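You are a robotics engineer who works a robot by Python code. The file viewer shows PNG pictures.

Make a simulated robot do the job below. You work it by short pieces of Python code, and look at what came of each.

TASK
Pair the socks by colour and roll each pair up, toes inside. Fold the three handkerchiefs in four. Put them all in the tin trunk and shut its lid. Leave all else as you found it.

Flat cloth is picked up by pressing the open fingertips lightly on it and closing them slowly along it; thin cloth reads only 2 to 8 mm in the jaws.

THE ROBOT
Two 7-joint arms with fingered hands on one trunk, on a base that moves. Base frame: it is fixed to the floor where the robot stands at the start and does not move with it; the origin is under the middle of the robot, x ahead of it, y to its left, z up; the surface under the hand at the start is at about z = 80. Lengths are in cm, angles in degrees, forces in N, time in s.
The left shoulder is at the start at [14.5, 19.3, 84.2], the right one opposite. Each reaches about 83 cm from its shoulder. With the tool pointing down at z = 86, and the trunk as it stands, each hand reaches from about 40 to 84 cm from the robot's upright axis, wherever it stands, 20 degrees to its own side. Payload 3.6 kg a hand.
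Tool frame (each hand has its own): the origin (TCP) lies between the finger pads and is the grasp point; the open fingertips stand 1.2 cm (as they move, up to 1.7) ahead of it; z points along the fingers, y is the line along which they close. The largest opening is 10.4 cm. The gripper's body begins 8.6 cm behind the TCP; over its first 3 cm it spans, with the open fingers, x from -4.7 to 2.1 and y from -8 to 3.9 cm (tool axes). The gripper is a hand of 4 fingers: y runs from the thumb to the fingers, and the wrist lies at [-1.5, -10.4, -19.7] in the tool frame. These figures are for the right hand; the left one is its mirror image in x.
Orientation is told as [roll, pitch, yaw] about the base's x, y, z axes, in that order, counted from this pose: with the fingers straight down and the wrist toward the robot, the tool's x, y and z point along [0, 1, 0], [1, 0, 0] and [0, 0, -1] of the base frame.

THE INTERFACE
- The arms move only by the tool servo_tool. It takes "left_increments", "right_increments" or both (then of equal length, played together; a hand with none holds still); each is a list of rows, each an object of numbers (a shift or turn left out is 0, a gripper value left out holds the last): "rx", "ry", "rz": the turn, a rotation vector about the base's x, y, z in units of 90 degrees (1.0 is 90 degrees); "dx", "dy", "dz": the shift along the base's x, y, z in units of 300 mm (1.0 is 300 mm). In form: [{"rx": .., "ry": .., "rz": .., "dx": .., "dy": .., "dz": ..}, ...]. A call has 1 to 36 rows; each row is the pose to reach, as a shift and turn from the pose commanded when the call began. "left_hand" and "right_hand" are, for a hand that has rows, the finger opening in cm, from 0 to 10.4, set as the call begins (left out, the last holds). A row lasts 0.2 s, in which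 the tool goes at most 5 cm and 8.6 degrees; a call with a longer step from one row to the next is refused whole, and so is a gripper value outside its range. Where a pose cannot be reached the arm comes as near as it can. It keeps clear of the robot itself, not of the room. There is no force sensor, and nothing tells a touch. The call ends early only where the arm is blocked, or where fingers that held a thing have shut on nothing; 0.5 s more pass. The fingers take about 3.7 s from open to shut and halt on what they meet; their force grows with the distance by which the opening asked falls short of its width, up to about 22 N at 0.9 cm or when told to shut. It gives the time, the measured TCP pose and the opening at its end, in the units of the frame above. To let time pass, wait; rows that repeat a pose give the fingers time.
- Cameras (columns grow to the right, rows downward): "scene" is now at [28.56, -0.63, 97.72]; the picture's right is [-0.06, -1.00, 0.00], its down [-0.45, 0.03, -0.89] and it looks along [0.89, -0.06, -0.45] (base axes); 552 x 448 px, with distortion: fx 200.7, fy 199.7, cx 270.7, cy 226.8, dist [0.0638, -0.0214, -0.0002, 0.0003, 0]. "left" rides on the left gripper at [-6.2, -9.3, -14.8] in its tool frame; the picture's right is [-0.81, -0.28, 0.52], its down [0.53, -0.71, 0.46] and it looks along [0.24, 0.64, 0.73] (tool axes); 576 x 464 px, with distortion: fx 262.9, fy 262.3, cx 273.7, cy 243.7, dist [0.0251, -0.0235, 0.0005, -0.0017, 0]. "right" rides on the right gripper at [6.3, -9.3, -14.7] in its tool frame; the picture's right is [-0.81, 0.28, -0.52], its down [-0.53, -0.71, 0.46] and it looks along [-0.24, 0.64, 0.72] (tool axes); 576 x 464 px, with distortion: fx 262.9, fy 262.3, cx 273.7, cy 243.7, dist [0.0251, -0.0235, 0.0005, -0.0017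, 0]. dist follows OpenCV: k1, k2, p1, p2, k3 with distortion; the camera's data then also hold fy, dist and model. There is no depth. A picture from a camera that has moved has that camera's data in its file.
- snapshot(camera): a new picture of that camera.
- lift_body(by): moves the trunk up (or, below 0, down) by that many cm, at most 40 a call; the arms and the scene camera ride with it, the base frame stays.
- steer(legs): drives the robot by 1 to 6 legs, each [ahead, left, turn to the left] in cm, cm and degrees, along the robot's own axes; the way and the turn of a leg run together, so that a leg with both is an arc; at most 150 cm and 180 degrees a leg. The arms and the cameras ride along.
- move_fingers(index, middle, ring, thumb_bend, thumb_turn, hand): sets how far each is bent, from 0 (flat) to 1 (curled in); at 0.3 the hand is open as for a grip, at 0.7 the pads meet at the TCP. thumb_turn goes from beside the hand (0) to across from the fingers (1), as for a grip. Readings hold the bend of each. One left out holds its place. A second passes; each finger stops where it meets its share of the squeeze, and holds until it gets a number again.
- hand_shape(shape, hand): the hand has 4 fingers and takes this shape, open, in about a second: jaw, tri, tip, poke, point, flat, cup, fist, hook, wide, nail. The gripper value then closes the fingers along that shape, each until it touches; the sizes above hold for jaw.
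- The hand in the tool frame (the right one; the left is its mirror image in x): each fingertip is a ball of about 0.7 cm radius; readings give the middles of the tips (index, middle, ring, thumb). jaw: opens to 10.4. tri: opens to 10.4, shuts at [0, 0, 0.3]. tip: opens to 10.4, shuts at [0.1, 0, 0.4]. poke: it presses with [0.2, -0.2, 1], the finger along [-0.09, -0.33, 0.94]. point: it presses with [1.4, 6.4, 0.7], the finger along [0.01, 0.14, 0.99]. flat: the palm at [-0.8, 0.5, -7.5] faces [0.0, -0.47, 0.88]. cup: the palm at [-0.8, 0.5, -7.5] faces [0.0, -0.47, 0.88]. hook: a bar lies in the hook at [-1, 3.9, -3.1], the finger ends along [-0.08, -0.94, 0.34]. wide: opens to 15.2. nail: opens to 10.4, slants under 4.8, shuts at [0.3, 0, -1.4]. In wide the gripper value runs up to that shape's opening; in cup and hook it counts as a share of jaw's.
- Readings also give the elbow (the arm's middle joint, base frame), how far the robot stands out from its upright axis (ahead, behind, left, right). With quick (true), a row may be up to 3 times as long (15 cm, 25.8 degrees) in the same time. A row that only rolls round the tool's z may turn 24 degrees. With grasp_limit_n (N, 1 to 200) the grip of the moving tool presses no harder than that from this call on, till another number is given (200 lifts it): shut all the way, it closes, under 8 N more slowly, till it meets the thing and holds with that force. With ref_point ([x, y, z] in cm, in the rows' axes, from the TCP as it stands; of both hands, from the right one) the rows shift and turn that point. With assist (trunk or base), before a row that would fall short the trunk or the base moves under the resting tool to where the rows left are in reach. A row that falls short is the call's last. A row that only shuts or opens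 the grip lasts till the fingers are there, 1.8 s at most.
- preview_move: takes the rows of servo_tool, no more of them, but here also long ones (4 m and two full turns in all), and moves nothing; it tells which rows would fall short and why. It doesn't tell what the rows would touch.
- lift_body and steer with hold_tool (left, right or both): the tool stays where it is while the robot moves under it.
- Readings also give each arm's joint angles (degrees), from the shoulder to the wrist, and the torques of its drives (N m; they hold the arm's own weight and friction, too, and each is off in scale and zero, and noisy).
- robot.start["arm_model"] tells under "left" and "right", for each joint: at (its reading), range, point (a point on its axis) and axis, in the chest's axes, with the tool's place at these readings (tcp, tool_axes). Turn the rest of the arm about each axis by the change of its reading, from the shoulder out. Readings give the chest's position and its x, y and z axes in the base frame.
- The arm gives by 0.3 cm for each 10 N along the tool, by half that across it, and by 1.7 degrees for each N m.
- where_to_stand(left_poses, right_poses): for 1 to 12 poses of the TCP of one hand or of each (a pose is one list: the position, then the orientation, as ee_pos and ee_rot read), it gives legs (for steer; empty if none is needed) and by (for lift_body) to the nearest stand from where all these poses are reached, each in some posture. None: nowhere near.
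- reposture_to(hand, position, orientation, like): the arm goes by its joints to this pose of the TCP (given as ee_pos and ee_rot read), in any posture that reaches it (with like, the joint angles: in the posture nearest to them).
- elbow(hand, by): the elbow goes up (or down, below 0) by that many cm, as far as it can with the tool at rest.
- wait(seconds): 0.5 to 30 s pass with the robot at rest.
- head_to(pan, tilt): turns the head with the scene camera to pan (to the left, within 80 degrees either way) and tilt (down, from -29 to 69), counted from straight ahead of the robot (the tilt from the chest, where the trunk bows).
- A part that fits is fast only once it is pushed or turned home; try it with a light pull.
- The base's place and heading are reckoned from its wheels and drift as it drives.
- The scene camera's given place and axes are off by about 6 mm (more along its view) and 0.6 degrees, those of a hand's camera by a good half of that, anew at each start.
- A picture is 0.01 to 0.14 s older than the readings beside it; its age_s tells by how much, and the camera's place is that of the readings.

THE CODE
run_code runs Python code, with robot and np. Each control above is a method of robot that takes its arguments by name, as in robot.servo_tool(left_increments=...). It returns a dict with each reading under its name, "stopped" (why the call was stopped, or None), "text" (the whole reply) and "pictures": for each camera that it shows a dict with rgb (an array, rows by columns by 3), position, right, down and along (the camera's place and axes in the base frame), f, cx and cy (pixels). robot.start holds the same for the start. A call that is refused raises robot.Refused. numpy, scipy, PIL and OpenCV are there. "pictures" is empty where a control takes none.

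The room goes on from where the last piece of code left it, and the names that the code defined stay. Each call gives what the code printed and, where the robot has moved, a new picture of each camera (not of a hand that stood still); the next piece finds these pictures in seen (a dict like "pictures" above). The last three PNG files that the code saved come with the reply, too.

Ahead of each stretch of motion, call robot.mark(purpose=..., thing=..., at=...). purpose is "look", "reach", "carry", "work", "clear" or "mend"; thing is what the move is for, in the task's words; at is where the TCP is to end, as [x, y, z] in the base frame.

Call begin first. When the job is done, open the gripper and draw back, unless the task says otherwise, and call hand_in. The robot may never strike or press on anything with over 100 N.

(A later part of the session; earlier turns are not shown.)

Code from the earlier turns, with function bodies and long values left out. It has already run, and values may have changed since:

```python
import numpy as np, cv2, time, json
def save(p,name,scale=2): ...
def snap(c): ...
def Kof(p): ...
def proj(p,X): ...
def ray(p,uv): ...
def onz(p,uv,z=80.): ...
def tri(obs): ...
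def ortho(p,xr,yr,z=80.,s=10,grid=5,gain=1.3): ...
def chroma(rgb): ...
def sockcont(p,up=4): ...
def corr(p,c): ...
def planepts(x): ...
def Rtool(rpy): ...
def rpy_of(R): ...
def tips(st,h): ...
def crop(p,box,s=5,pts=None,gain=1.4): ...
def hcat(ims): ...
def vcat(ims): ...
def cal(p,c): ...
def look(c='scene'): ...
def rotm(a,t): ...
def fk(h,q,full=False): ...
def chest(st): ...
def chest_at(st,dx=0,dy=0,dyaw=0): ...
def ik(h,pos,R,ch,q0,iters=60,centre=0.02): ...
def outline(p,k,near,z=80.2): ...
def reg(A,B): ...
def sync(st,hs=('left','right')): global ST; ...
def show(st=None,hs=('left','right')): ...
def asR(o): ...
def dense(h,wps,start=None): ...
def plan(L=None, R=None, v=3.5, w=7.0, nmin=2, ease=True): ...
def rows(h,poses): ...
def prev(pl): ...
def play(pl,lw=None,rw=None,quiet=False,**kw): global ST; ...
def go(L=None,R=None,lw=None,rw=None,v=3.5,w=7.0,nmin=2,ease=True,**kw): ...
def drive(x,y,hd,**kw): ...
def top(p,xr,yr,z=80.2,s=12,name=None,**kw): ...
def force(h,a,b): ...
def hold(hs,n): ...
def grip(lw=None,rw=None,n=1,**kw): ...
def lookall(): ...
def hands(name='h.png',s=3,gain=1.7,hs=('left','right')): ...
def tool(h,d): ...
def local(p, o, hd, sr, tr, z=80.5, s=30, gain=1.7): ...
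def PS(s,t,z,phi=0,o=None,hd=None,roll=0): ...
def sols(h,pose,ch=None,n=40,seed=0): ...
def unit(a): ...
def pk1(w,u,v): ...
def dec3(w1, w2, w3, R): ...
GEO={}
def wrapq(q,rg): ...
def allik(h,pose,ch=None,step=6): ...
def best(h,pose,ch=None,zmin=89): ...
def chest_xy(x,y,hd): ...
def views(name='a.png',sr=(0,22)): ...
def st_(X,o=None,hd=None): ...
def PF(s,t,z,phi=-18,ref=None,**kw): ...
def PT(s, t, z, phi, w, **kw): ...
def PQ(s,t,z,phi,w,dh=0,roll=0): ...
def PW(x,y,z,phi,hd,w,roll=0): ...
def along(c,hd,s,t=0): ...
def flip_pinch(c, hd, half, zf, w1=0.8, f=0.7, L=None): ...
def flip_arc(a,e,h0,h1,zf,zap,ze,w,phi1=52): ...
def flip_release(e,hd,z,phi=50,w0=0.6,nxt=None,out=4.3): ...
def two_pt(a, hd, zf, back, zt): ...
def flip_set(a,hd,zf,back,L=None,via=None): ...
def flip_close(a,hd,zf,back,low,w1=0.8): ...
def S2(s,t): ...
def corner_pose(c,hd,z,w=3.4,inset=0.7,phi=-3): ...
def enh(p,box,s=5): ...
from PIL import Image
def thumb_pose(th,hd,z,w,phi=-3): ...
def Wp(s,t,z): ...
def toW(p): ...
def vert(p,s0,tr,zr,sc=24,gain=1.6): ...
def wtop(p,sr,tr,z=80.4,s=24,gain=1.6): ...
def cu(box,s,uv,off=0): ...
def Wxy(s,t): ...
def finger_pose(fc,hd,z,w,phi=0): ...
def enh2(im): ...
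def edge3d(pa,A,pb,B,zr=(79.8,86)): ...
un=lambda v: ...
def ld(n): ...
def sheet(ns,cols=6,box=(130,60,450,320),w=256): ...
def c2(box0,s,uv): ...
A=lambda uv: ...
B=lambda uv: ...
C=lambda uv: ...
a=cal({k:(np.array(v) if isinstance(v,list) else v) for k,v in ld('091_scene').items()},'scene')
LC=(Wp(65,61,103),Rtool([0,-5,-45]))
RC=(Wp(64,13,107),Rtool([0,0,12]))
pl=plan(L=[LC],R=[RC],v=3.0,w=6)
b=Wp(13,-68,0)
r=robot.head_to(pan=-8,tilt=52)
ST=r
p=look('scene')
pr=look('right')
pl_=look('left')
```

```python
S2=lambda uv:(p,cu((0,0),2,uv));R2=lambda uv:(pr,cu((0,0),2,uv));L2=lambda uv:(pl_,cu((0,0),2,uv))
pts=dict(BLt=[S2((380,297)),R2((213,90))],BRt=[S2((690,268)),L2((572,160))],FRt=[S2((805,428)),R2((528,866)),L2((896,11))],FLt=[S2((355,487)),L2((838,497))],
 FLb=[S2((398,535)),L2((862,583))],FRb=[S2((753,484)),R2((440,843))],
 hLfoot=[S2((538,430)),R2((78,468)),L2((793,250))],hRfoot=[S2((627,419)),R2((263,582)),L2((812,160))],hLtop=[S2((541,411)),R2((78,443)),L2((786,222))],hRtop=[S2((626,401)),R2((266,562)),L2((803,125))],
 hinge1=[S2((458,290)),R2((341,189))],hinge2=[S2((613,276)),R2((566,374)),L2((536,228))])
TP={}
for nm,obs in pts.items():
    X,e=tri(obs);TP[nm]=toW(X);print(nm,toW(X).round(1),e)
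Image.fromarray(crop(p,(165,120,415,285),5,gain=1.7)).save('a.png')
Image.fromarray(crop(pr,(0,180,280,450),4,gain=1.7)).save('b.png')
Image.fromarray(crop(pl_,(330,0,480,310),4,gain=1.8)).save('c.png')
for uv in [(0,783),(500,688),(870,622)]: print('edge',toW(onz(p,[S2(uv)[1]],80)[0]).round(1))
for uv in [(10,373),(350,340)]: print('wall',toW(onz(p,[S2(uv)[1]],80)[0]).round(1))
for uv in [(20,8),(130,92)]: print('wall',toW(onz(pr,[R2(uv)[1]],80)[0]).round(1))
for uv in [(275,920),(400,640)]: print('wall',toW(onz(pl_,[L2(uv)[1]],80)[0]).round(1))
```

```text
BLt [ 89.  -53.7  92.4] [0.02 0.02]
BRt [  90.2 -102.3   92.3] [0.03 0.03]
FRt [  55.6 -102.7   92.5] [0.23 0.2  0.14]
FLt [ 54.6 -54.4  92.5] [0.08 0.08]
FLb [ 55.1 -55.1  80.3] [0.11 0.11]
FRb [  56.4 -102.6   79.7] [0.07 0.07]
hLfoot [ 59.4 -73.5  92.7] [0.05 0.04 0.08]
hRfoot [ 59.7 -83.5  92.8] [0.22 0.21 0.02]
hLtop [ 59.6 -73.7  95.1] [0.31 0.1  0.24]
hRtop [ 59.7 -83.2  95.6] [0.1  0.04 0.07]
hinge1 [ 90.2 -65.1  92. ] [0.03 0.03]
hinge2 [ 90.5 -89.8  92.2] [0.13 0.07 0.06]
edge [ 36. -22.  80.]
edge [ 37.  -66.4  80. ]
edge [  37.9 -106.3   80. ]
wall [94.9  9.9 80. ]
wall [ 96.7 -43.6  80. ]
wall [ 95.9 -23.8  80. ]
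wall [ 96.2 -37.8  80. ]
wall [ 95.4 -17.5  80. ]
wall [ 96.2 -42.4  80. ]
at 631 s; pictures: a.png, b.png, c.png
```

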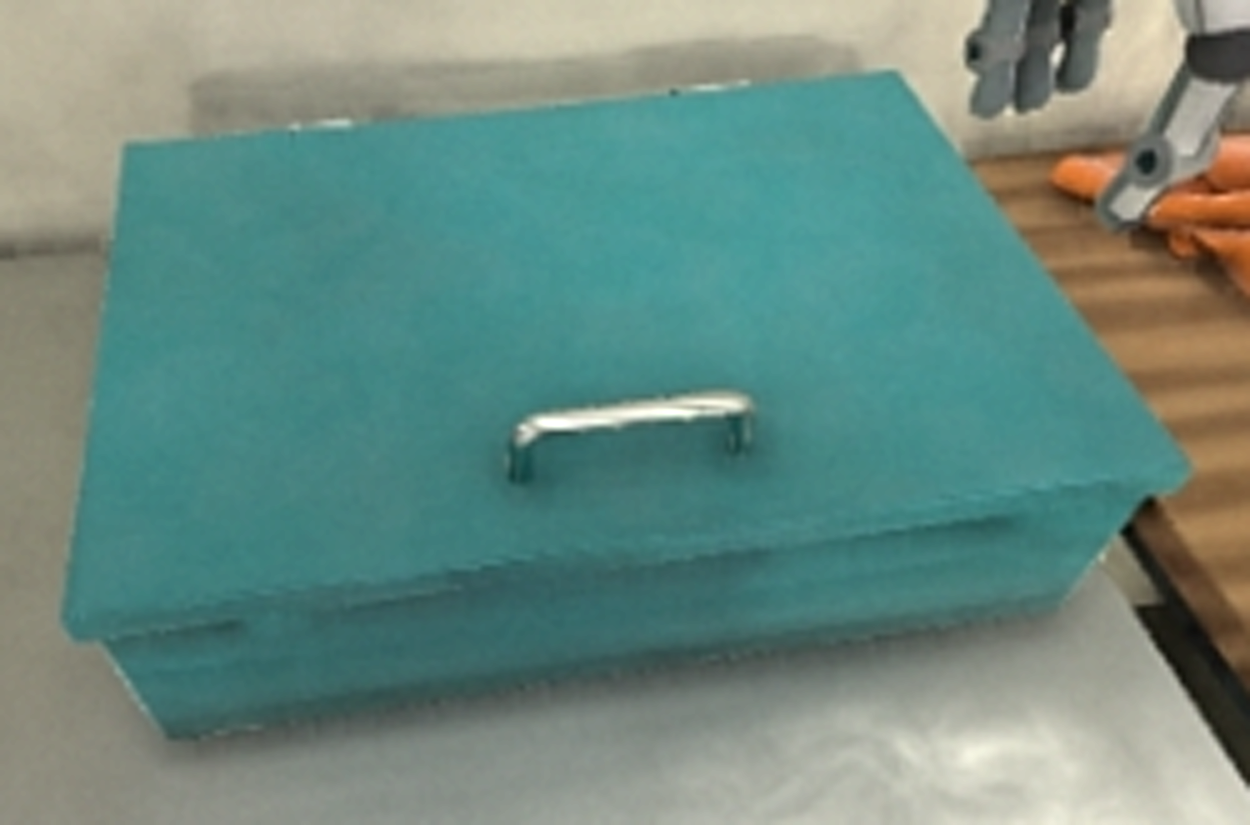

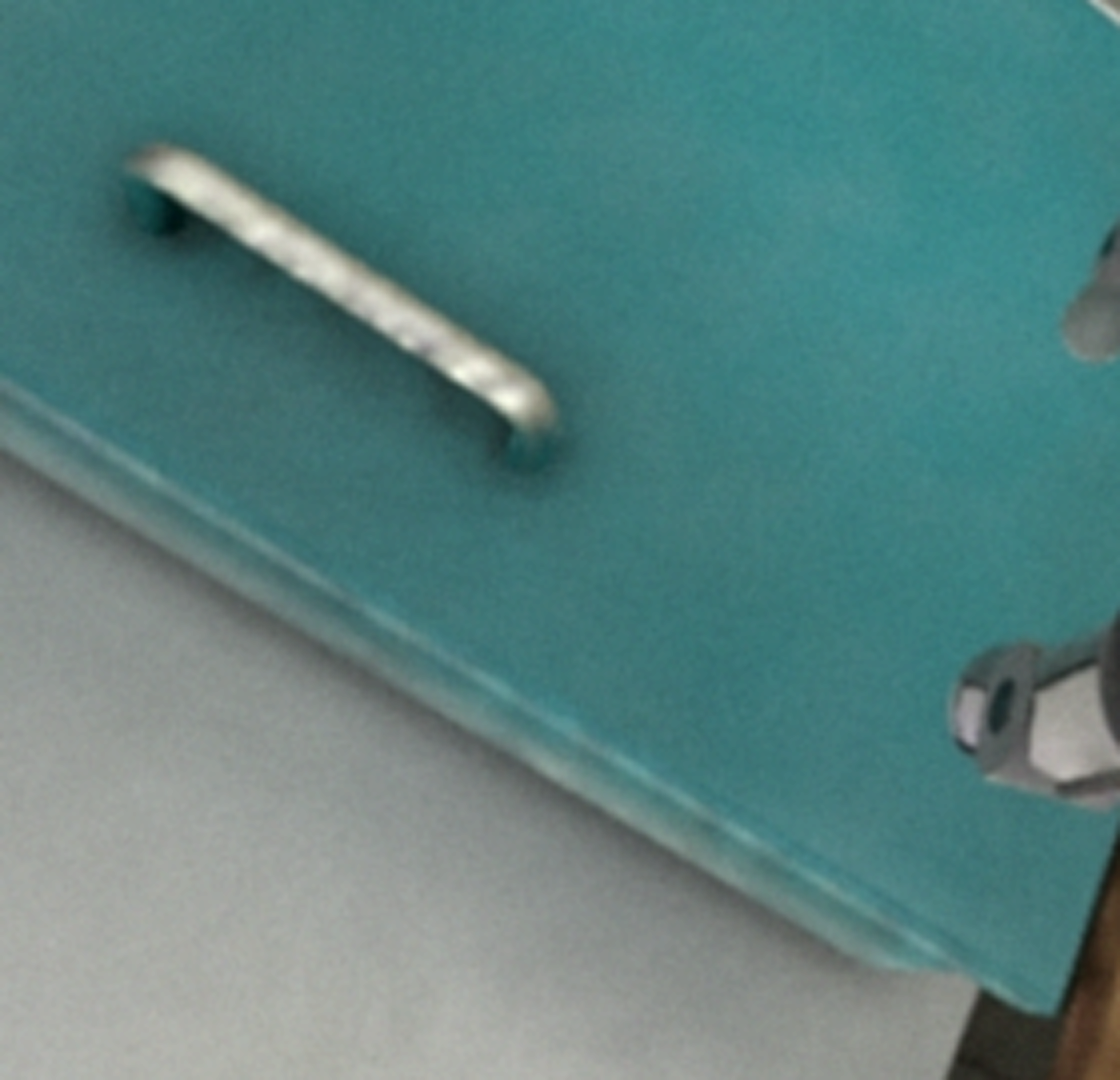

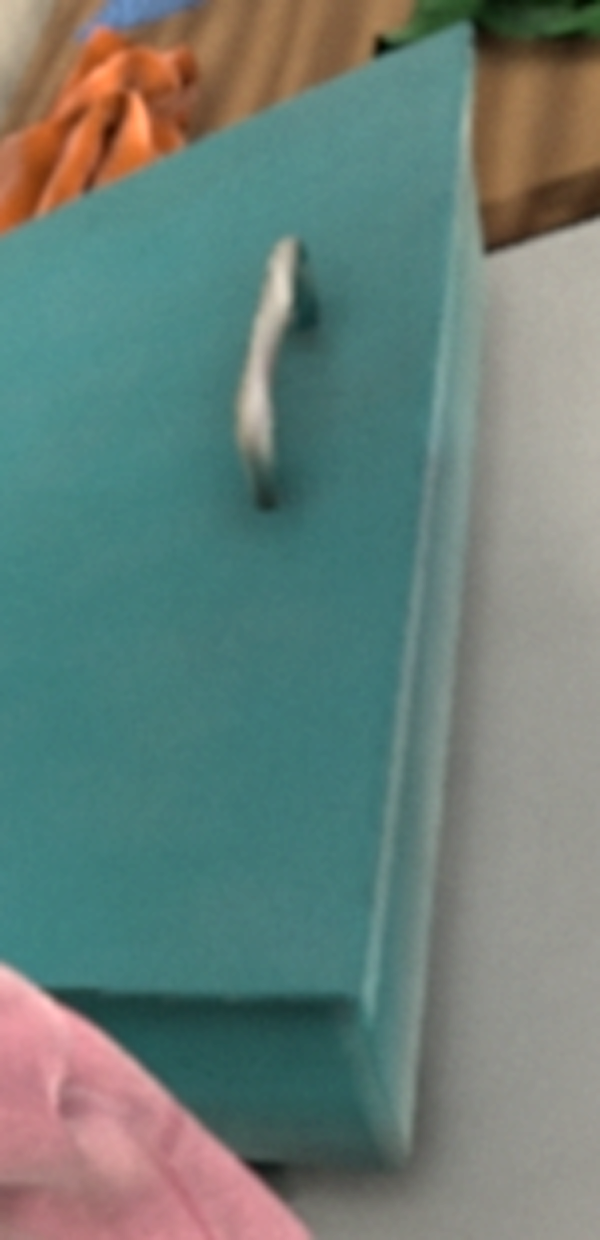

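```python
TH=6.6
def setT(Hw,th):
    global TH,TA,TB,HC
    TH=th;TA=np.array([np.cos(np.radians(th)),np.sin(np.radians(th)),0]);TB=np.array([-TA[1],TA[0],0]);HC=Wp(*Hw)
setT((90.25,-77.8,91.8),6.6)
def Tp(a,b,z): return np.array([HC[0],HC[1],0])+a*TA+b*TB+np.array([0,0,z])
def toT(P): d=np.array(P)-HC;return np.array([d@TA,d@TB,P[2]])
def lid(u,n,b,th):
    t=np.radians(th);return Tp(-u*np.cos(t)+n*np.sin(t),b,HC[2]+u*np.sin(t)+n*np.cos(t))
for k,v in TP.items(): print(k,toT(Wp(*v)).round(1))
BAR=(30.6,3.6);DEEP=1.1
def barpose(th,ph,b=0.6):
    R=Rtool([0,ph,TH]);return (lid(BAR[0],BAR[1],b,th)+R[:,2]*DEEP,R)
ph=lambda th:np.interp(th,[0,30,70],[-4,-10,8])
for th in [0,15,30,45,55,62,70]:
    ps=barpose(th,ph(th));o=best('right',ps);print(th,toW(ps[0]).round(1),None if o is None else (o[0].round(),toW(o[1]).round(),round(o[2])))
g=barpose(0,ph(0))
pl=plan(R=[(g[0]+[0,0,5],g[1]),g]+[barpose(th,ph(th)) for th in range(5,71,5)],v=3)
prev(pl)
```

```text
BLt [-0.7 24.2 92.4]
BRt [ -0.6 -24.5  92.3]
FRt [-35.2 -24.2  92.5]
FLt [-35.1  24.2  92.5]
FLb [-34.6  23.5  80.3]
FRb [-34.4 -24.   79.7]
hLfoot [-30.7   5.   92.7]
hRfoot [-30.7  -5.   92.8]
hLtop [-30.5   4.8  95.1]
hRtop [-30.7  -4.7  95.6]
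hinge1 [ 0.3 12.7 92. ]
hinge2 [ -0.  -12.   92.2]
0 [ 59.7 -77.9  94.3] (array([ 129.,   44., -111.,  133.,   44.,  -77.,   98.]), array([  44., -107.,  121.]), 36)
15 [ 61.8 -77.8 102.1] (array([128.,  46., -94., 131.,  53., -84.,  87.]), array([  44., -108.,  121.]), 31)
30 [ 65.7 -77.8 109.1] (array([134.,  44., -90., 122.,  60., -83.,  79.]), array([  44., -107.,  124.]), 32)
45 [ 71.2 -77.6 114.9] (array([137.,  36., -85.,  98.,  72., -85.,  61.]), array([  46., -103.,  126.]), 30)
55 [ 75.6 -77.5 117.8] (array([137.,  27., -81.,  77.,  76., -87.,  48.]), array([ 48., -99., 127.]), 28)
62 [ 79.  -77.5 119.4] (array([141.,  19., -89.,  57.,  84., -84.,  37.]), array([ 48., -95., 130.]), 29)
70 [ 83.  -77.4 120.7] None
22 rows: right hand would fall short: row 22 (row 22: the arm is stretched; short by 0.7 cm and 1.0 degrees; no clear posture reaches the last pose from here; it does with the base 10.0 cm ahead and 0.0 to the left; it does with the tool turned by [2.0, -15.0, 0.0] degrees about the base axes; with assist the robot looks for a place from which the rows are in reach)
right fingertips at the last pose, as now bent (base frame): [[93.0, -68.4, 119.8], [93.3, -70.1, 119.8], [93.5, -71.7, 120.1], [86.3, -69.8, 120.9]]
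at 631 s; pictures: scene
```

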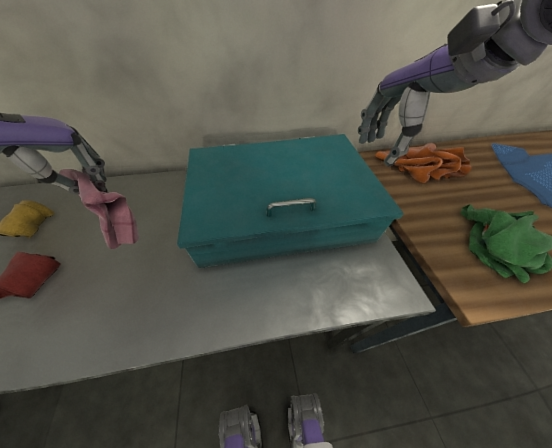

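```python
g=barpose(0,ph(0),b=0.9)
robot.mark(purpose='reach',thing='handle of the tin trunk lid',at=g[0].round(1).tolist())
go(R=[(g[0]+[0,0,5.5],g[1]),g],rw=4.2,v=2.5,grasp_limit_n=200)
p=look('scene');pr=look('right');pl_=look('left')
T_=tips(ST,'right');print([toT(x).round(1) for x in T_])
Image.fromarray(crop(p,(230,130,370,260),7,gain=1.6,pts=T_)).save('a.png')
Image.fromarray(crop(pr,(130,170,400,440),4,gain=1.6,pts=T_)).save('b.png')
Image.fromarray(crop(pl_,(340,0,480,160),6,gain=1.7,pts=T_)).save('c.png')
```

```text
t 633.5 stopped None base [19.37, -67.0, 5.6] chest [24.42, -66.55, 118.12] out [53.0, 26.0, 56.0, 46.0]
right [66.62, -71.77, 94.32] [-0.1, -3.9, 6.6] cmd [ 66.63 -71.75  94.3 ] w 4.24 q [90.5, 43.3, -68.8, 132.9, 35.5, -96.6, 75.6] el [52.2, -102.6, 106.79]
   tips [[69.35, -70.88, 94.12], [69.55, -72.47, 94.06], [69.71, -74.15, 94.42], [63.85, -72.06, 93.87]] tq [12.29, 1.36, 5.74, 2.16, -0.61, 0.27, 0.05]
[array([-27.7,   1.4,  94.1]), array([-27.7,  -0.2,  94.1]), array([-27.7,  -1.8,  94.4]), array([-33.3,   0.9,  93.9])]
at 633 s; pictures: scene, right, a.png, b.png, c.png
```

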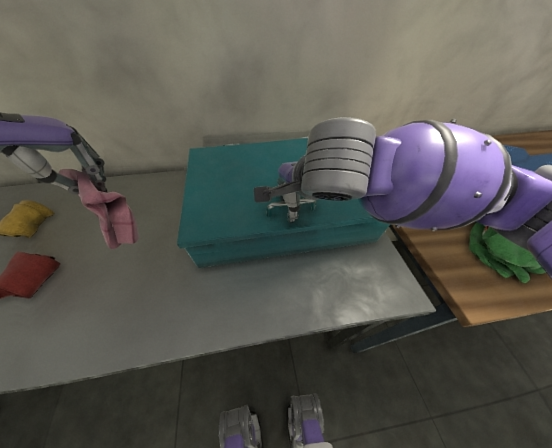

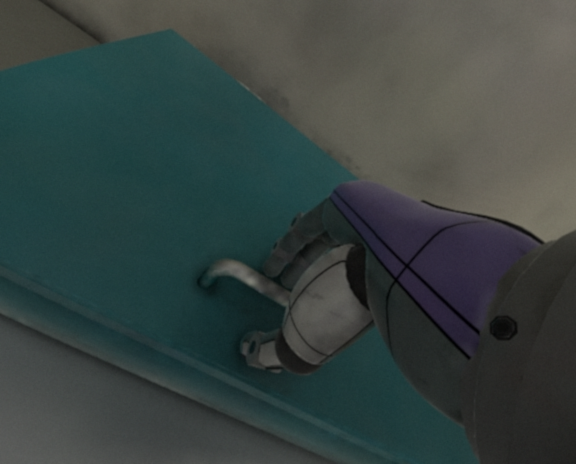

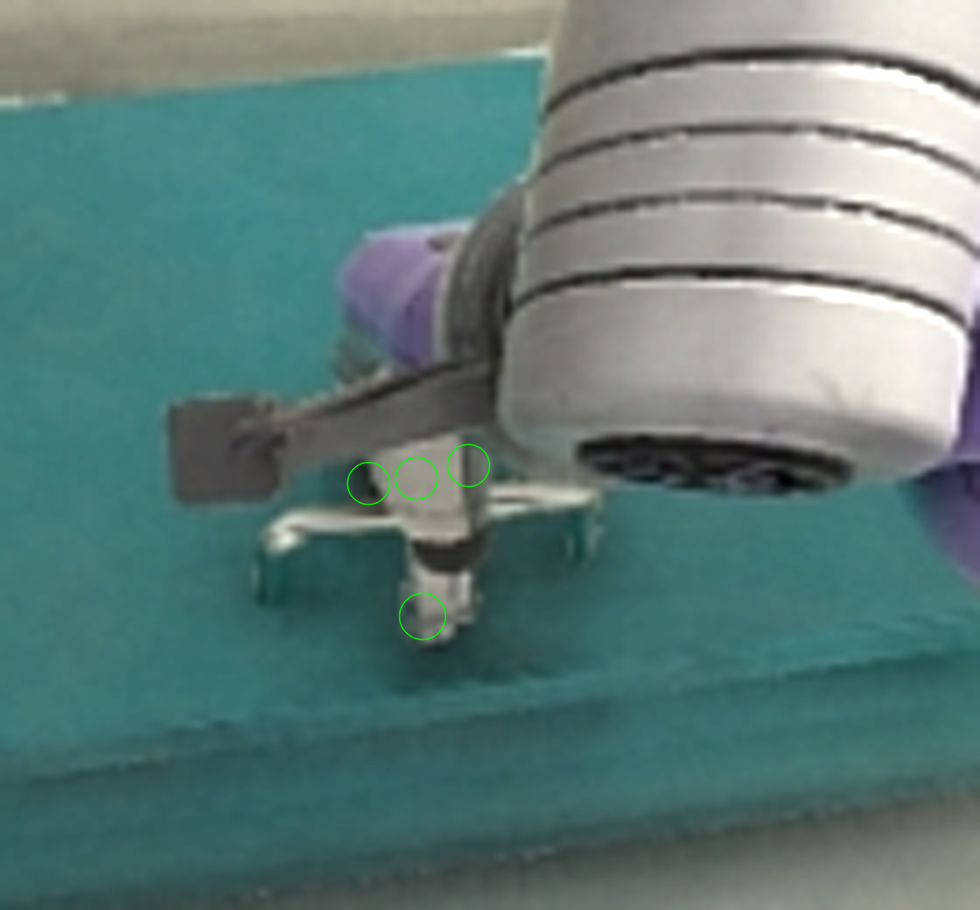

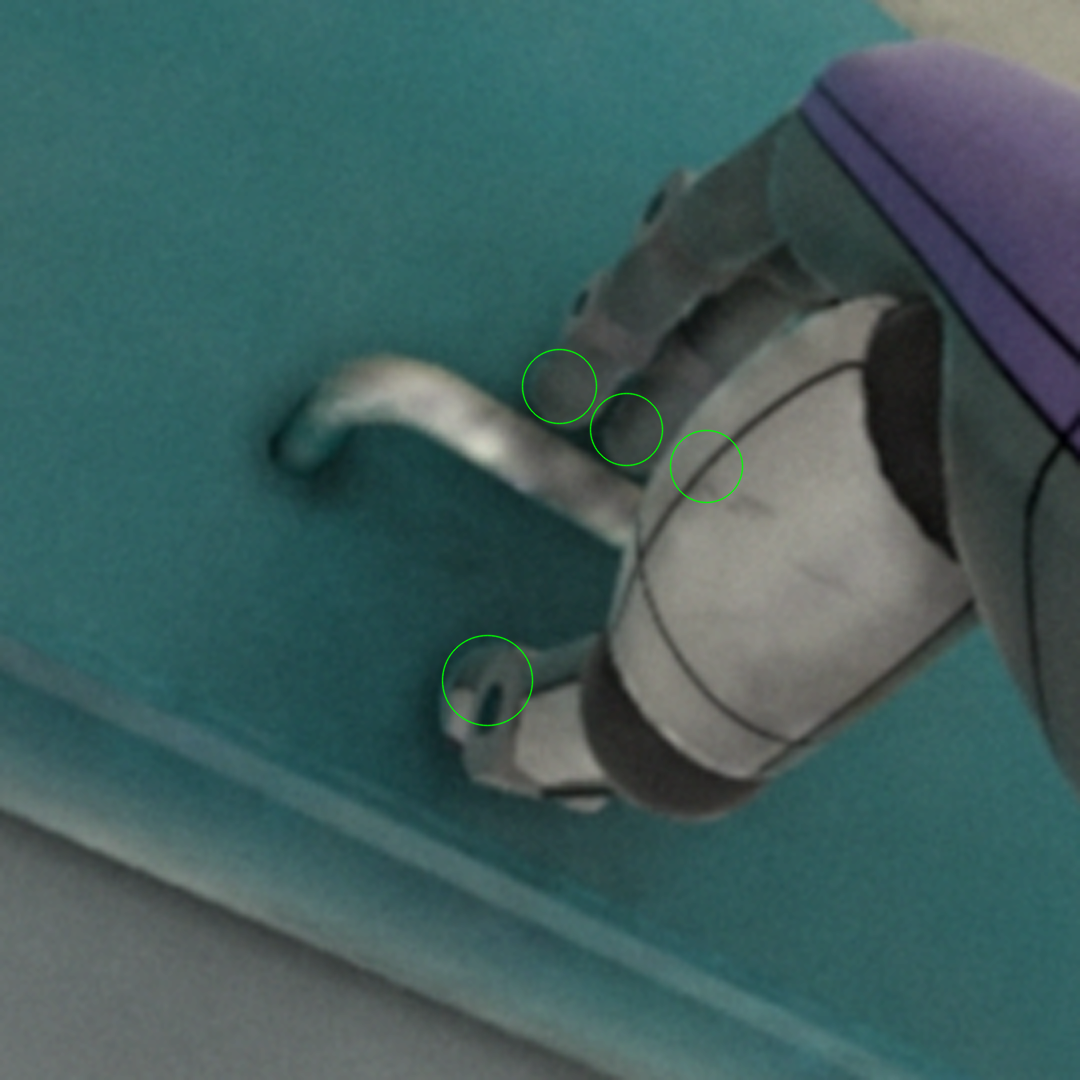

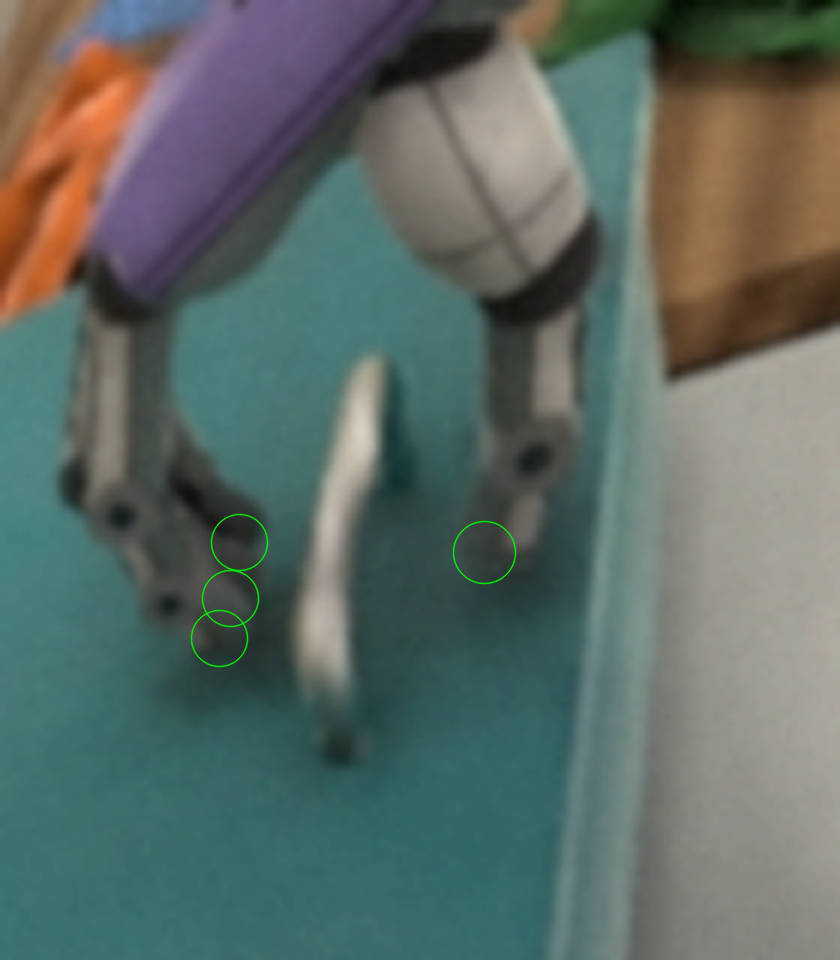

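```python
grip(rw=0,n=3,grasp_limit_n=200)
tq0=np.array(ST['right_joint torques'])
e=barpose(10,ph(10),b=0.9)
robot.mark(purpose='work',thing='tin trunk lid',at=e[0].round(1).tolist())
go(R=[barpose(th,ph(th),b=0.9) for th in (5,10)],v=0.8)
p=look('scene');pr=look('right');pl_=look('left')
def drawlid(p,th,s=2,gain=1.4,box=None):
    H,Wd=p['rgb'].shape[:2];box=box or (0,0,Wd,H);im=crop(p,box,s,gain=gain).copy()
    segs=[[lid(u,.65,b,th) for u,b in q] for q in [[(.7,24.2),(35.2,24.2)],[(35.2,24.2),(35.2,-24.2)],[(35.2,-24.2),(.7,-24.2)]]]
    segs+=[[lid(30.6,3.6,-5,th),lid(30.6,3.6,5,th)],[Tp(-34.6,23.6,80),Tp(-34.6,-23.9,80)],[Tp(-34.6,23.6,80),Tp(-1,23.6,80)]]
    for A_,B_ in segs:
        uv=proj(p,np.linspace(A_,B_,14))
        for q in uv:
            if q[0]>-1e3: cv2.circle(im,(int((q[0]-box[0]+.5)*s),int((q[1]-box[1]+.5)*s)),2,(255,60,60),-1)
    return im
Image.fromarray(drawlid(p,10,3,box=(130,80,450,300))).save('a.png')
Image.fromarray(drawlid(pl_,10,3,box=(200,0,576,330))).save('c.png')
Image.fromarray(crop(pr,(130,170,400,440),3,gain=1.8)).save('b.png')
```

```text
t 636.0 stopped None base [19.37, -66.99, 5.6] chest [24.39, -66.52, 118.12] out [53.0, 26.0, 56.0, 46.0]
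right [66.45, -71.71, 94.15] [-0.1, -3.8, 6.7] cmd [ 66.63 -71.75  94.3 ] w 0.0 q [90.3, 43.3, -69.0, 133.0, 35.4, -96.5, 75.7] el [52.2, -102.6, 106.7]
   tips [[66.83, -71.35, 93.88], [66.63, -72.68, 93.87], [66.88, -74.36, 94.06], [66.16, -71.97, 93.93]] tq [14.48, 1.85, 7.89, 1.18, -1.49, 0.35, 0.04]
t 638.1 stopped None base [19.37, -67.0, 5.6] chest [24.36, -66.56, 118.25] out [53.0, 26.0, 56.0, 46.0]
right [67.55, -71.65, 99.33] [-0.1, -5.8, 7.0] cmd [ 67.75 -71.62  99.56] w 0.0 q [96.0, 42.3, -64.9, 132.7, 41.4, -99.7, 73.8] el [53.4, -102.2, 109.3]
   tips [[67.9, -71.01, 99.13], [67.75, -72.61, 99.05], [67.88, -74.34, 99.32], [67.38, -71.78, 99.08]] tq [15.42, 0.84, 7.71, 0.49, -1.6, 0.37, 0.0]
at 638 s; pictures: scene, right, a.png, c.png, b.png
```

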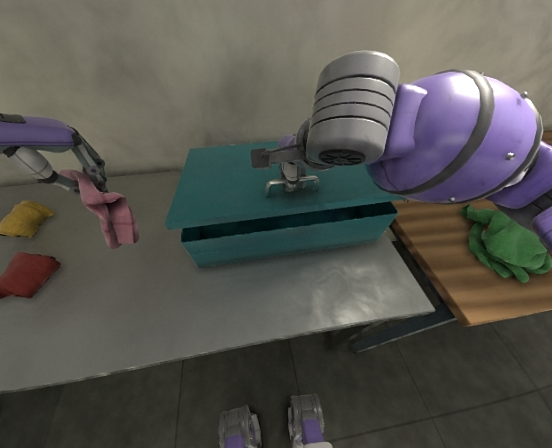

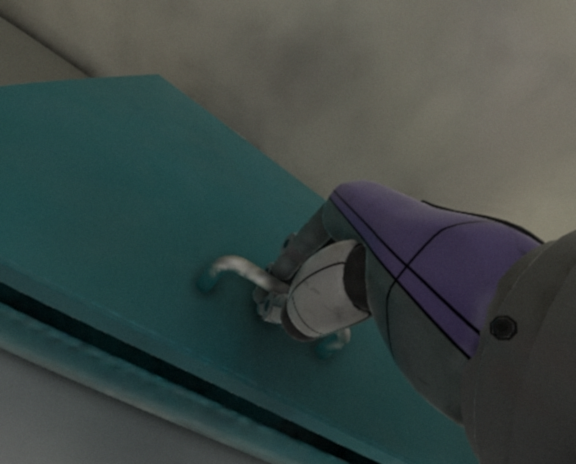

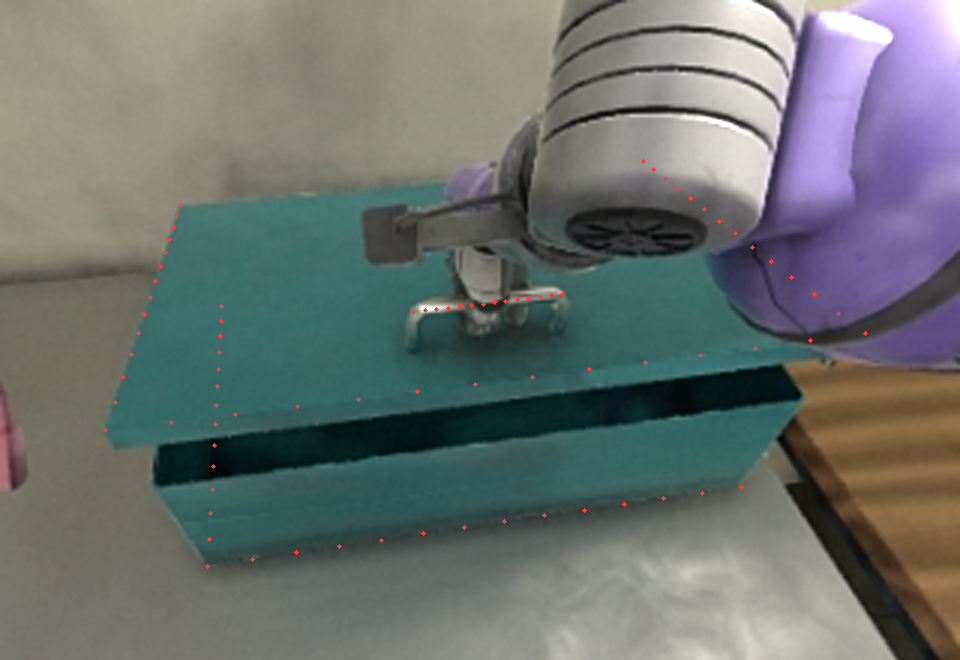

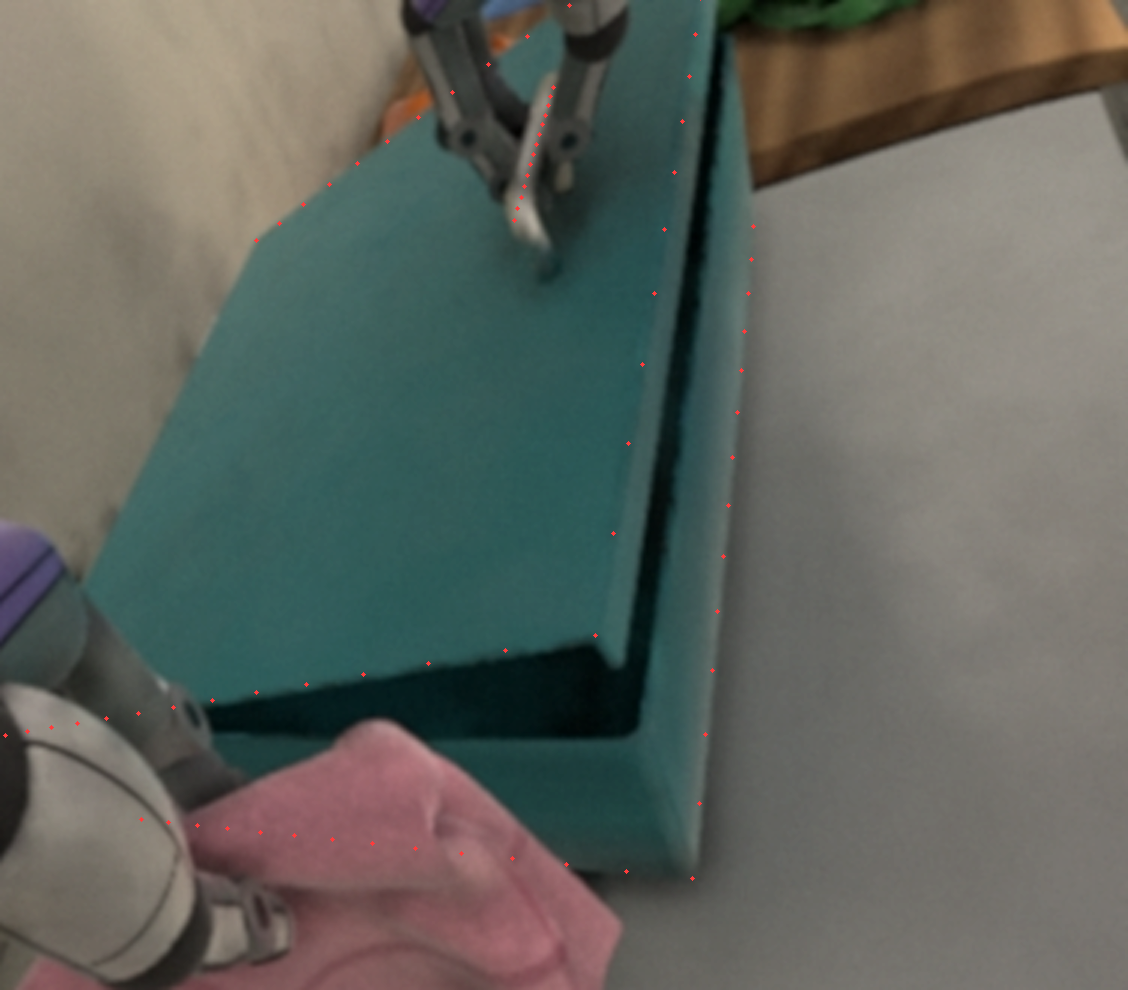

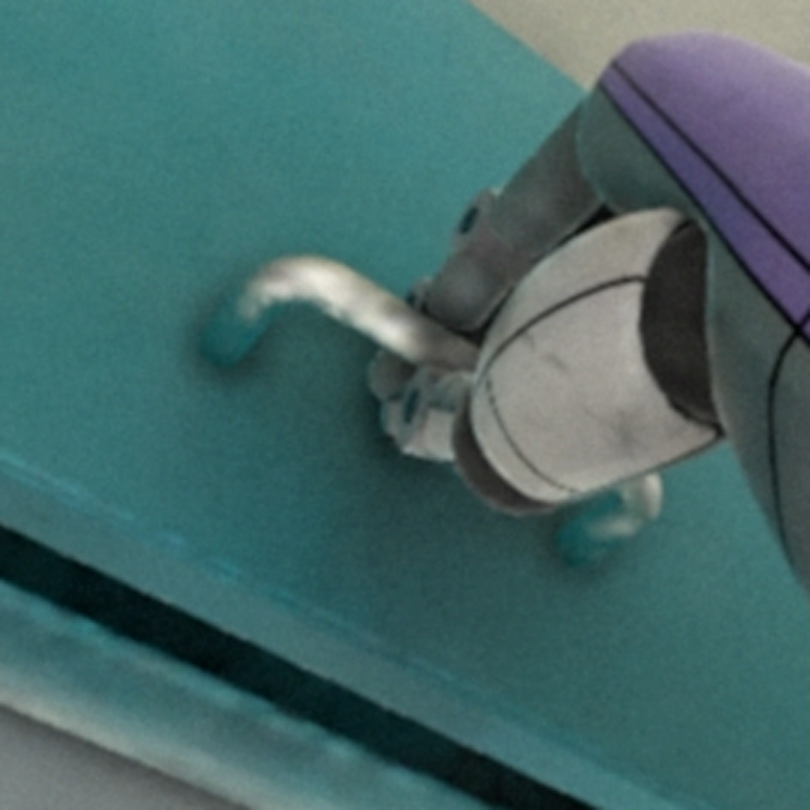

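```python
e=barpose(50,ph(50),b=0.9)
robot.mark(purpose='work',thing='tin trunk lid',at=e[0].round(1).tolist())
go(R=[barpose(th,ph(th),b=0.9) for th in range(15,51,5)],v=1.3)
p=look('scene');pr=look('right');pl_=look('left')
Image.fromarray(drawlid(p,50,2,gain=1.6)).save('a.png')
Image.fromarray(drawlid(pl_,50,2,gain=1.8)).save('c.png')
Image.fromarray(drawlid(pr,50,2,gain=1.8)).save('b.png')
```

```text
t 642.3 stopped None base [19.37, -67.0, 5.6] chest [24.44, -66.54, 118.25] out [65.0, 26.0, 56.0, 39.0]
right [80.21, -70.21, 116.37] [0.2, -0.8, 6.7] cmd [ 80.17 -70.18 116.46] w 0.0 q [119.9, 26.2, -57.3, 87.9, 57.7, -101.0, 48.4] el [58.1, -94.2, 120.0]
   tips [[80.54, -69.58, 116.14], [80.38, -71.18, 116.08], [80.53, -72.9, 116.35], [80.1, -70.35, 116.32]] tq [21.36, -0.24, 8.06, 1.44, -0.94, 0.86, 0.02]
at 642 s; pictures: scene, right, a.png, c.png, b.png
```

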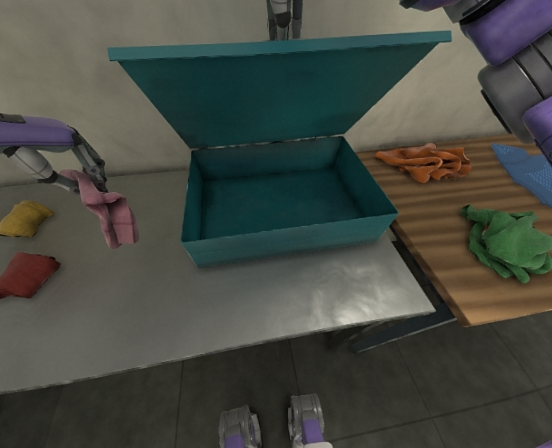

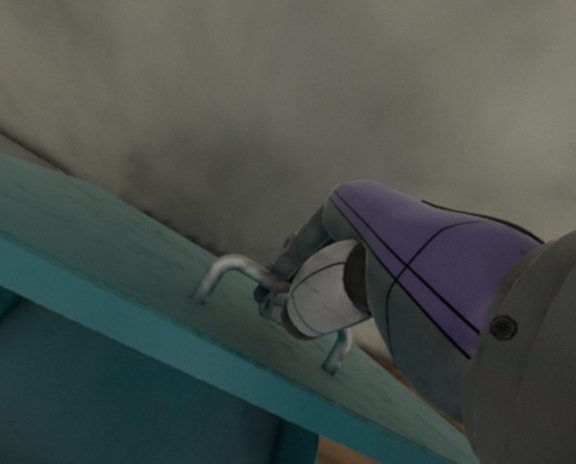

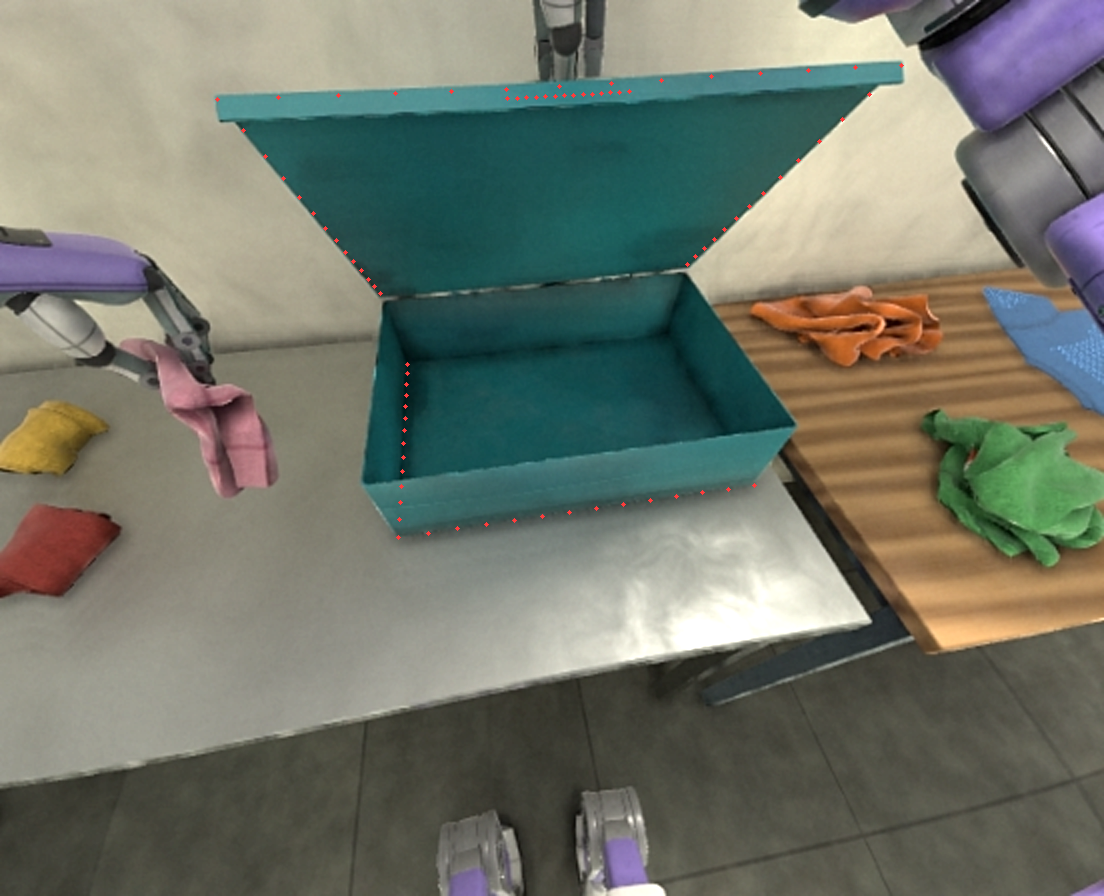

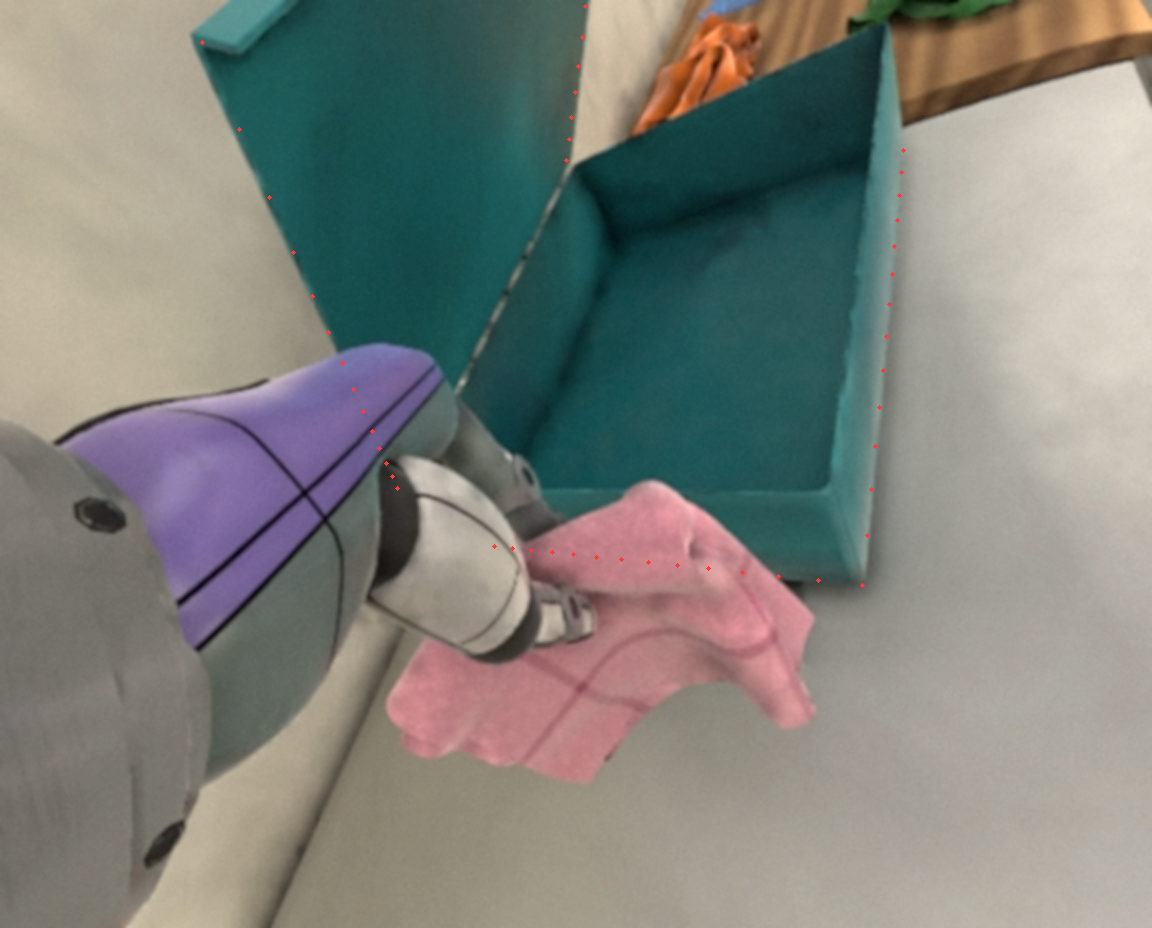

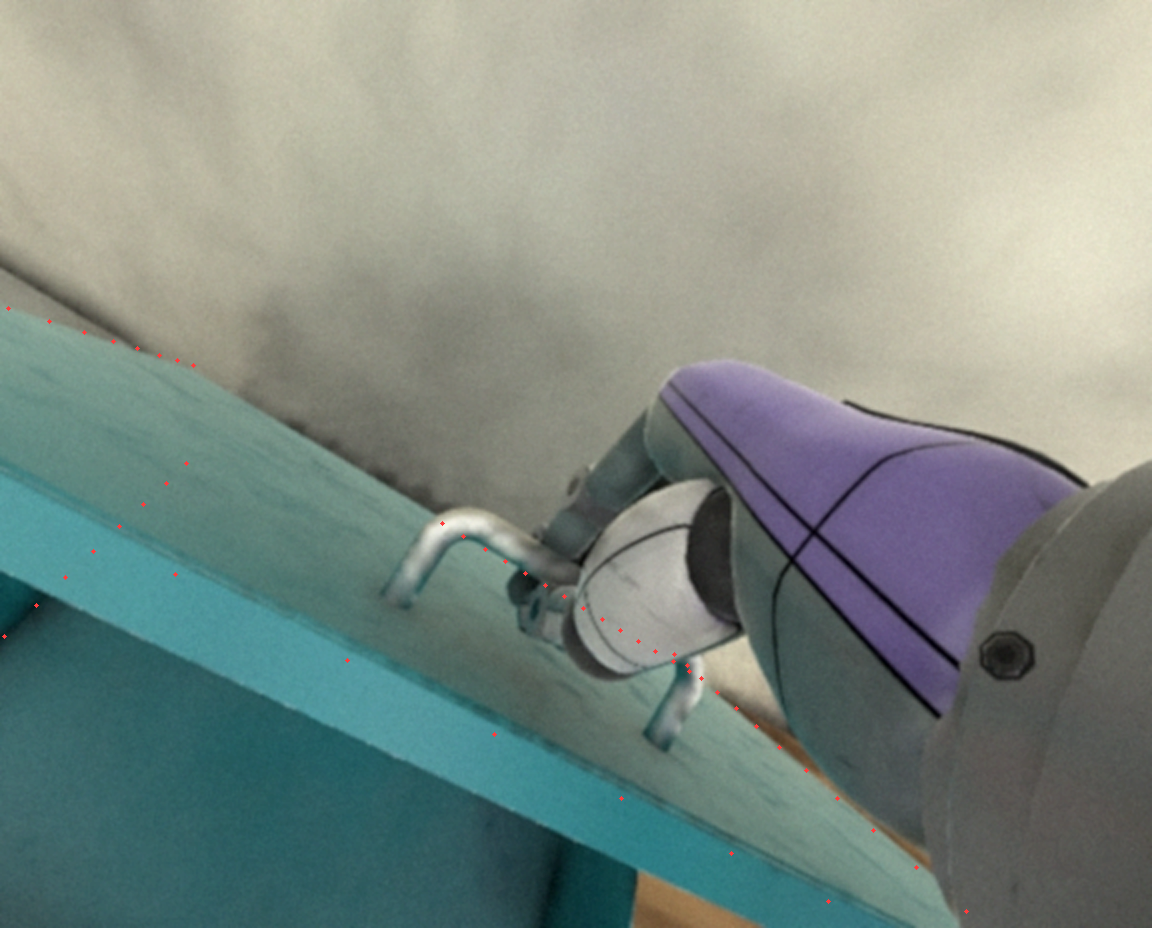

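```python
def spheres(h,pose,w=0):
    m=1 if h=='right' else -1;o=w/2
    S=[(x,.7+o,.4,.7) for x in(.6,-1.1,-2.8)]+[(x,2.3+o*.7,-2.8,.85) for x in(.6,-1.1,-2.8)]+[(x,3.1,-8.4,1.0) for x in(1,-1.1,-3.4)]
    S+=[(x,1.6,-10,1.6) for x in(.6,-1.1,-3)]+[(-1.2,-1.6,-12.5,3.0),(-1.3,-4.8,-15.5,3.3),(-1.5,-10.4,-19.7,5.5),(6.3,-9.3,-14.7,2.3)]
    S+=[(0,-.8-o,.3,.7),(0,-1.6-o*.85,-2,1.0),(0,-3.0-o*.45,-6.3,1.5),(0,-3.8-o*.25,-9,2.4)]
    S=np.array(S);S[:,0]*=m
    return pose[0]+S[:,:3]@pose[1].T,S[:,3]
def dbox(Q,lo,hi):
    d=np.maximum(np.array(lo)-Q,Q-np.array(hi));return np.linalg.norm(np.maximum(d,0),axis=1)+np.minimum(d.max(1),0)
def clear(h,pose,th,w=0):
    C,r=spheres(h,pose,w);Q=np.array([toT(c) for c in C]);t=np.radians(th);dz=Q[:,2]-HC[2]
    Ql=np.stack([-Q[:,0]*np.cos(t)+dz*np.sin(t),Q[:,0]*np.sin(t)+dz*np.cos(t),Q[:,1]],1)
    dl=np.minimum(dbox(Ql,(.7,.3,-24.3),(35.3,.65,24.3)),dbox(Ql,(34.8,-1.5,-24.3),(35.3,.65,24.3)))-r
    walls=[((-34.7,-24,80),(-34.3,24,92)),((-1.1,-24,80),(-.7,24,92)),((-34.7,23.5,80),(-.7,24,92)),((-34.7,-24,80),(-.7,-23.5,92))]
    dw=np.min([dbox(Q,*b) for b in walls],0)-r
    return dict(lid=round(float(dl.min()),1),i=int(dl.argmin()),box=round(float(dw.min()),1),j=int(dw.argmin()),wall=round(float((7-Q[:,0]-r).min()),1))
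def pushpose(th,phi,z,b=15.3,gap=0):
    R=Rtool([0,phi,TH]);lo,hi=-30,3
    C,r=spheres('left',(Tp(0,b,z),R));t=np.radians(th);n=np.sin(t)*TA+np.array([0,0,np.cos(t)])
    hmax=(((C-HC)@n)+r).max();return (Tp((0.3-gap-hmax)/np.sin(t),b,z),R)
TOP=63.6
Lp=pushpose(TOP,-14,103,gap=0.9);print(toT(Lp[0]))
Ls=[(Tp(-29,31,104.2),Rtool([0,-8,-36])),(Tp(-25,22,104.8),Rtool([0,-12,-12])),(Tp(-19,16,104),Rtool([0,-14,3])),Lp]
Rs=[barpose(55,3,.9),barpose(61,7.5,.9),barpose(63,9,.9),barpose(63,9,.9)]
pl=plan(L=Ls,R=Rs,v=2.2,w=5);prev(pl)
for a_,b_ in zip(pl['left'],pl['right']):
    q=toT(b_[0]-b_[1][:,2]*DEEP);th=np.degrees(np.arctan2(q[2]-HC[2],-q[0])-np.arctan2(3.6,30.6))+.6
    print(round(th,1),toT(a_[0]).round(1),clear('left',a_,th),clear('right',b_,th)['lid'])
for th,phi,z in [(70,-12,102.5),(80,-7,101.5),(88,-2,101),(93,0,101)]:
    q=pushpose(th,phi,z);o=best('left',q);print(th,toT(q[0]).round(1),None if o is None else (o[0].round(),round(o[2])))
```

```text
[-12.74000781  15.3        103.        ]
16 rows: every row is in reach
left fingertips at the last pose, as now bent (base frame): [[83.3, -56.0, 102.6], [82.9, -54.3, 102.6], [82.3, -52.6, 102.9], [81.8, -55.5, 102.4]]
right fingertips at the last pose, as now bent (base frame): [[86.4, -68.9, 119.2], [86.3, -70.5, 119.3], [86.5, -72.2, 119.6], [86.0, -69.6, 119.5]]
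51.6 [-29.   33.7 103.3] {'lid': 9.9, 'i': 6, 'box': 13.3, 'j': 0, 'wall': 30.9} 0.4
53.6 [-29.   32.5 103.8] {'lid': 9.9, 'i': 6, 'box': 13.0, 'j': 0, 'wall': 31.1} 0.4
55.8 [-29.   30.8 104.2] {'lid': 9.9, 'i': 7, 'box': 12.6, 'j': 0, 'wall': 31.3} 0.4
57.4 [-28.7  29.  104.4] {'lid': 9.7, 'i': 7, 'box': 12.1, 'j': 0, 'wall': 31.2} 0.5
58.7 [-28.   27.2 104.6] {'lid': 9.2, 'i': 11, 'box': 11.8, 'j': 0, 'wall': 30.8} 0.5
59.9 [-27.1  25.4 104.7] {'lid': 8.7, 'i': 11, 'box': 11.7, 'j': 16, 'wall': 30.2} 0.5
60.9 [-26.   23.6 104.8] {'lid': 8.2, 'i': 11, 'box': 11.6, 'j': 16, 'wall': 29.4} 0.5
61.7 [-24.9  21.9 104.8] {'lid': 7.9, 'i': 11, 'box': 11.7, 'j': 16, 'wall': 28.6} 0.5
62.3 [-23.7  20.1 104.7] {'lid': 7.7, 'i': 11, 'box': 11.8, 'j': 2, 'wall': 27.6} 0.5
62.9 [-22.5  18.4 104.5] {'lid': 7.6, 'i': 11, 'box': 11.9, 'j': 2, 'wall': 26.5} 0.5
63.4 [-21.   16.9 104.3] {'lid': 7.1, 'i': 8, 'box': 12.0, 'j': 2, 'wall': 25.2} 0.5
63.6 [-19.1  16.  104. ] {'lid': 5.9, 'i': 8, 'box': 12.0, 'j': 2, 'wall': 23.5} 0.5
63.6 [-17.   15.8 103.7] {'lid': 4.3, 'i': 8, 'box': 11.8, 'j': 2, 'wall': 21.5} 0.5
63.6 [-14.9  15.5 103.4] {'lid': 2.6, 'i': 8, 'box': 11.6, 'j': 2, 'wall': 19.5} 0.5
63.6 [-13.5  15.4 103.1] {'lid': 1.5, 'i': 8, 'box': 11.4, 'j': 2, 'wall': 18.0} 0.5
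63.6 [-12.7  15.3 103. ] {'lid': 0.9, 'i': 7, 'box': 11.4, 'j': 2, 'wall': 17.3} 0.5
70 [ -9.2  15.3 102.5] (array([120.,  25., -90.,  85.,  48., -69.,  68.]), 46)
80 [ -6.   15.3 101.5] (array([118.,  19., -85.,  69.,  53., -68.,  56.]), 42)
88 [ -4.1  15.3 101. ] (array([121.,  13., -91.,  54.,  65., -64.,  48.]), 36)
93 [ -2.9  15.3 101. ] (array([120.,   8., -88.,  42.,  67., -64.,  40.]), 31)
at 642 s; pictures: scene
```

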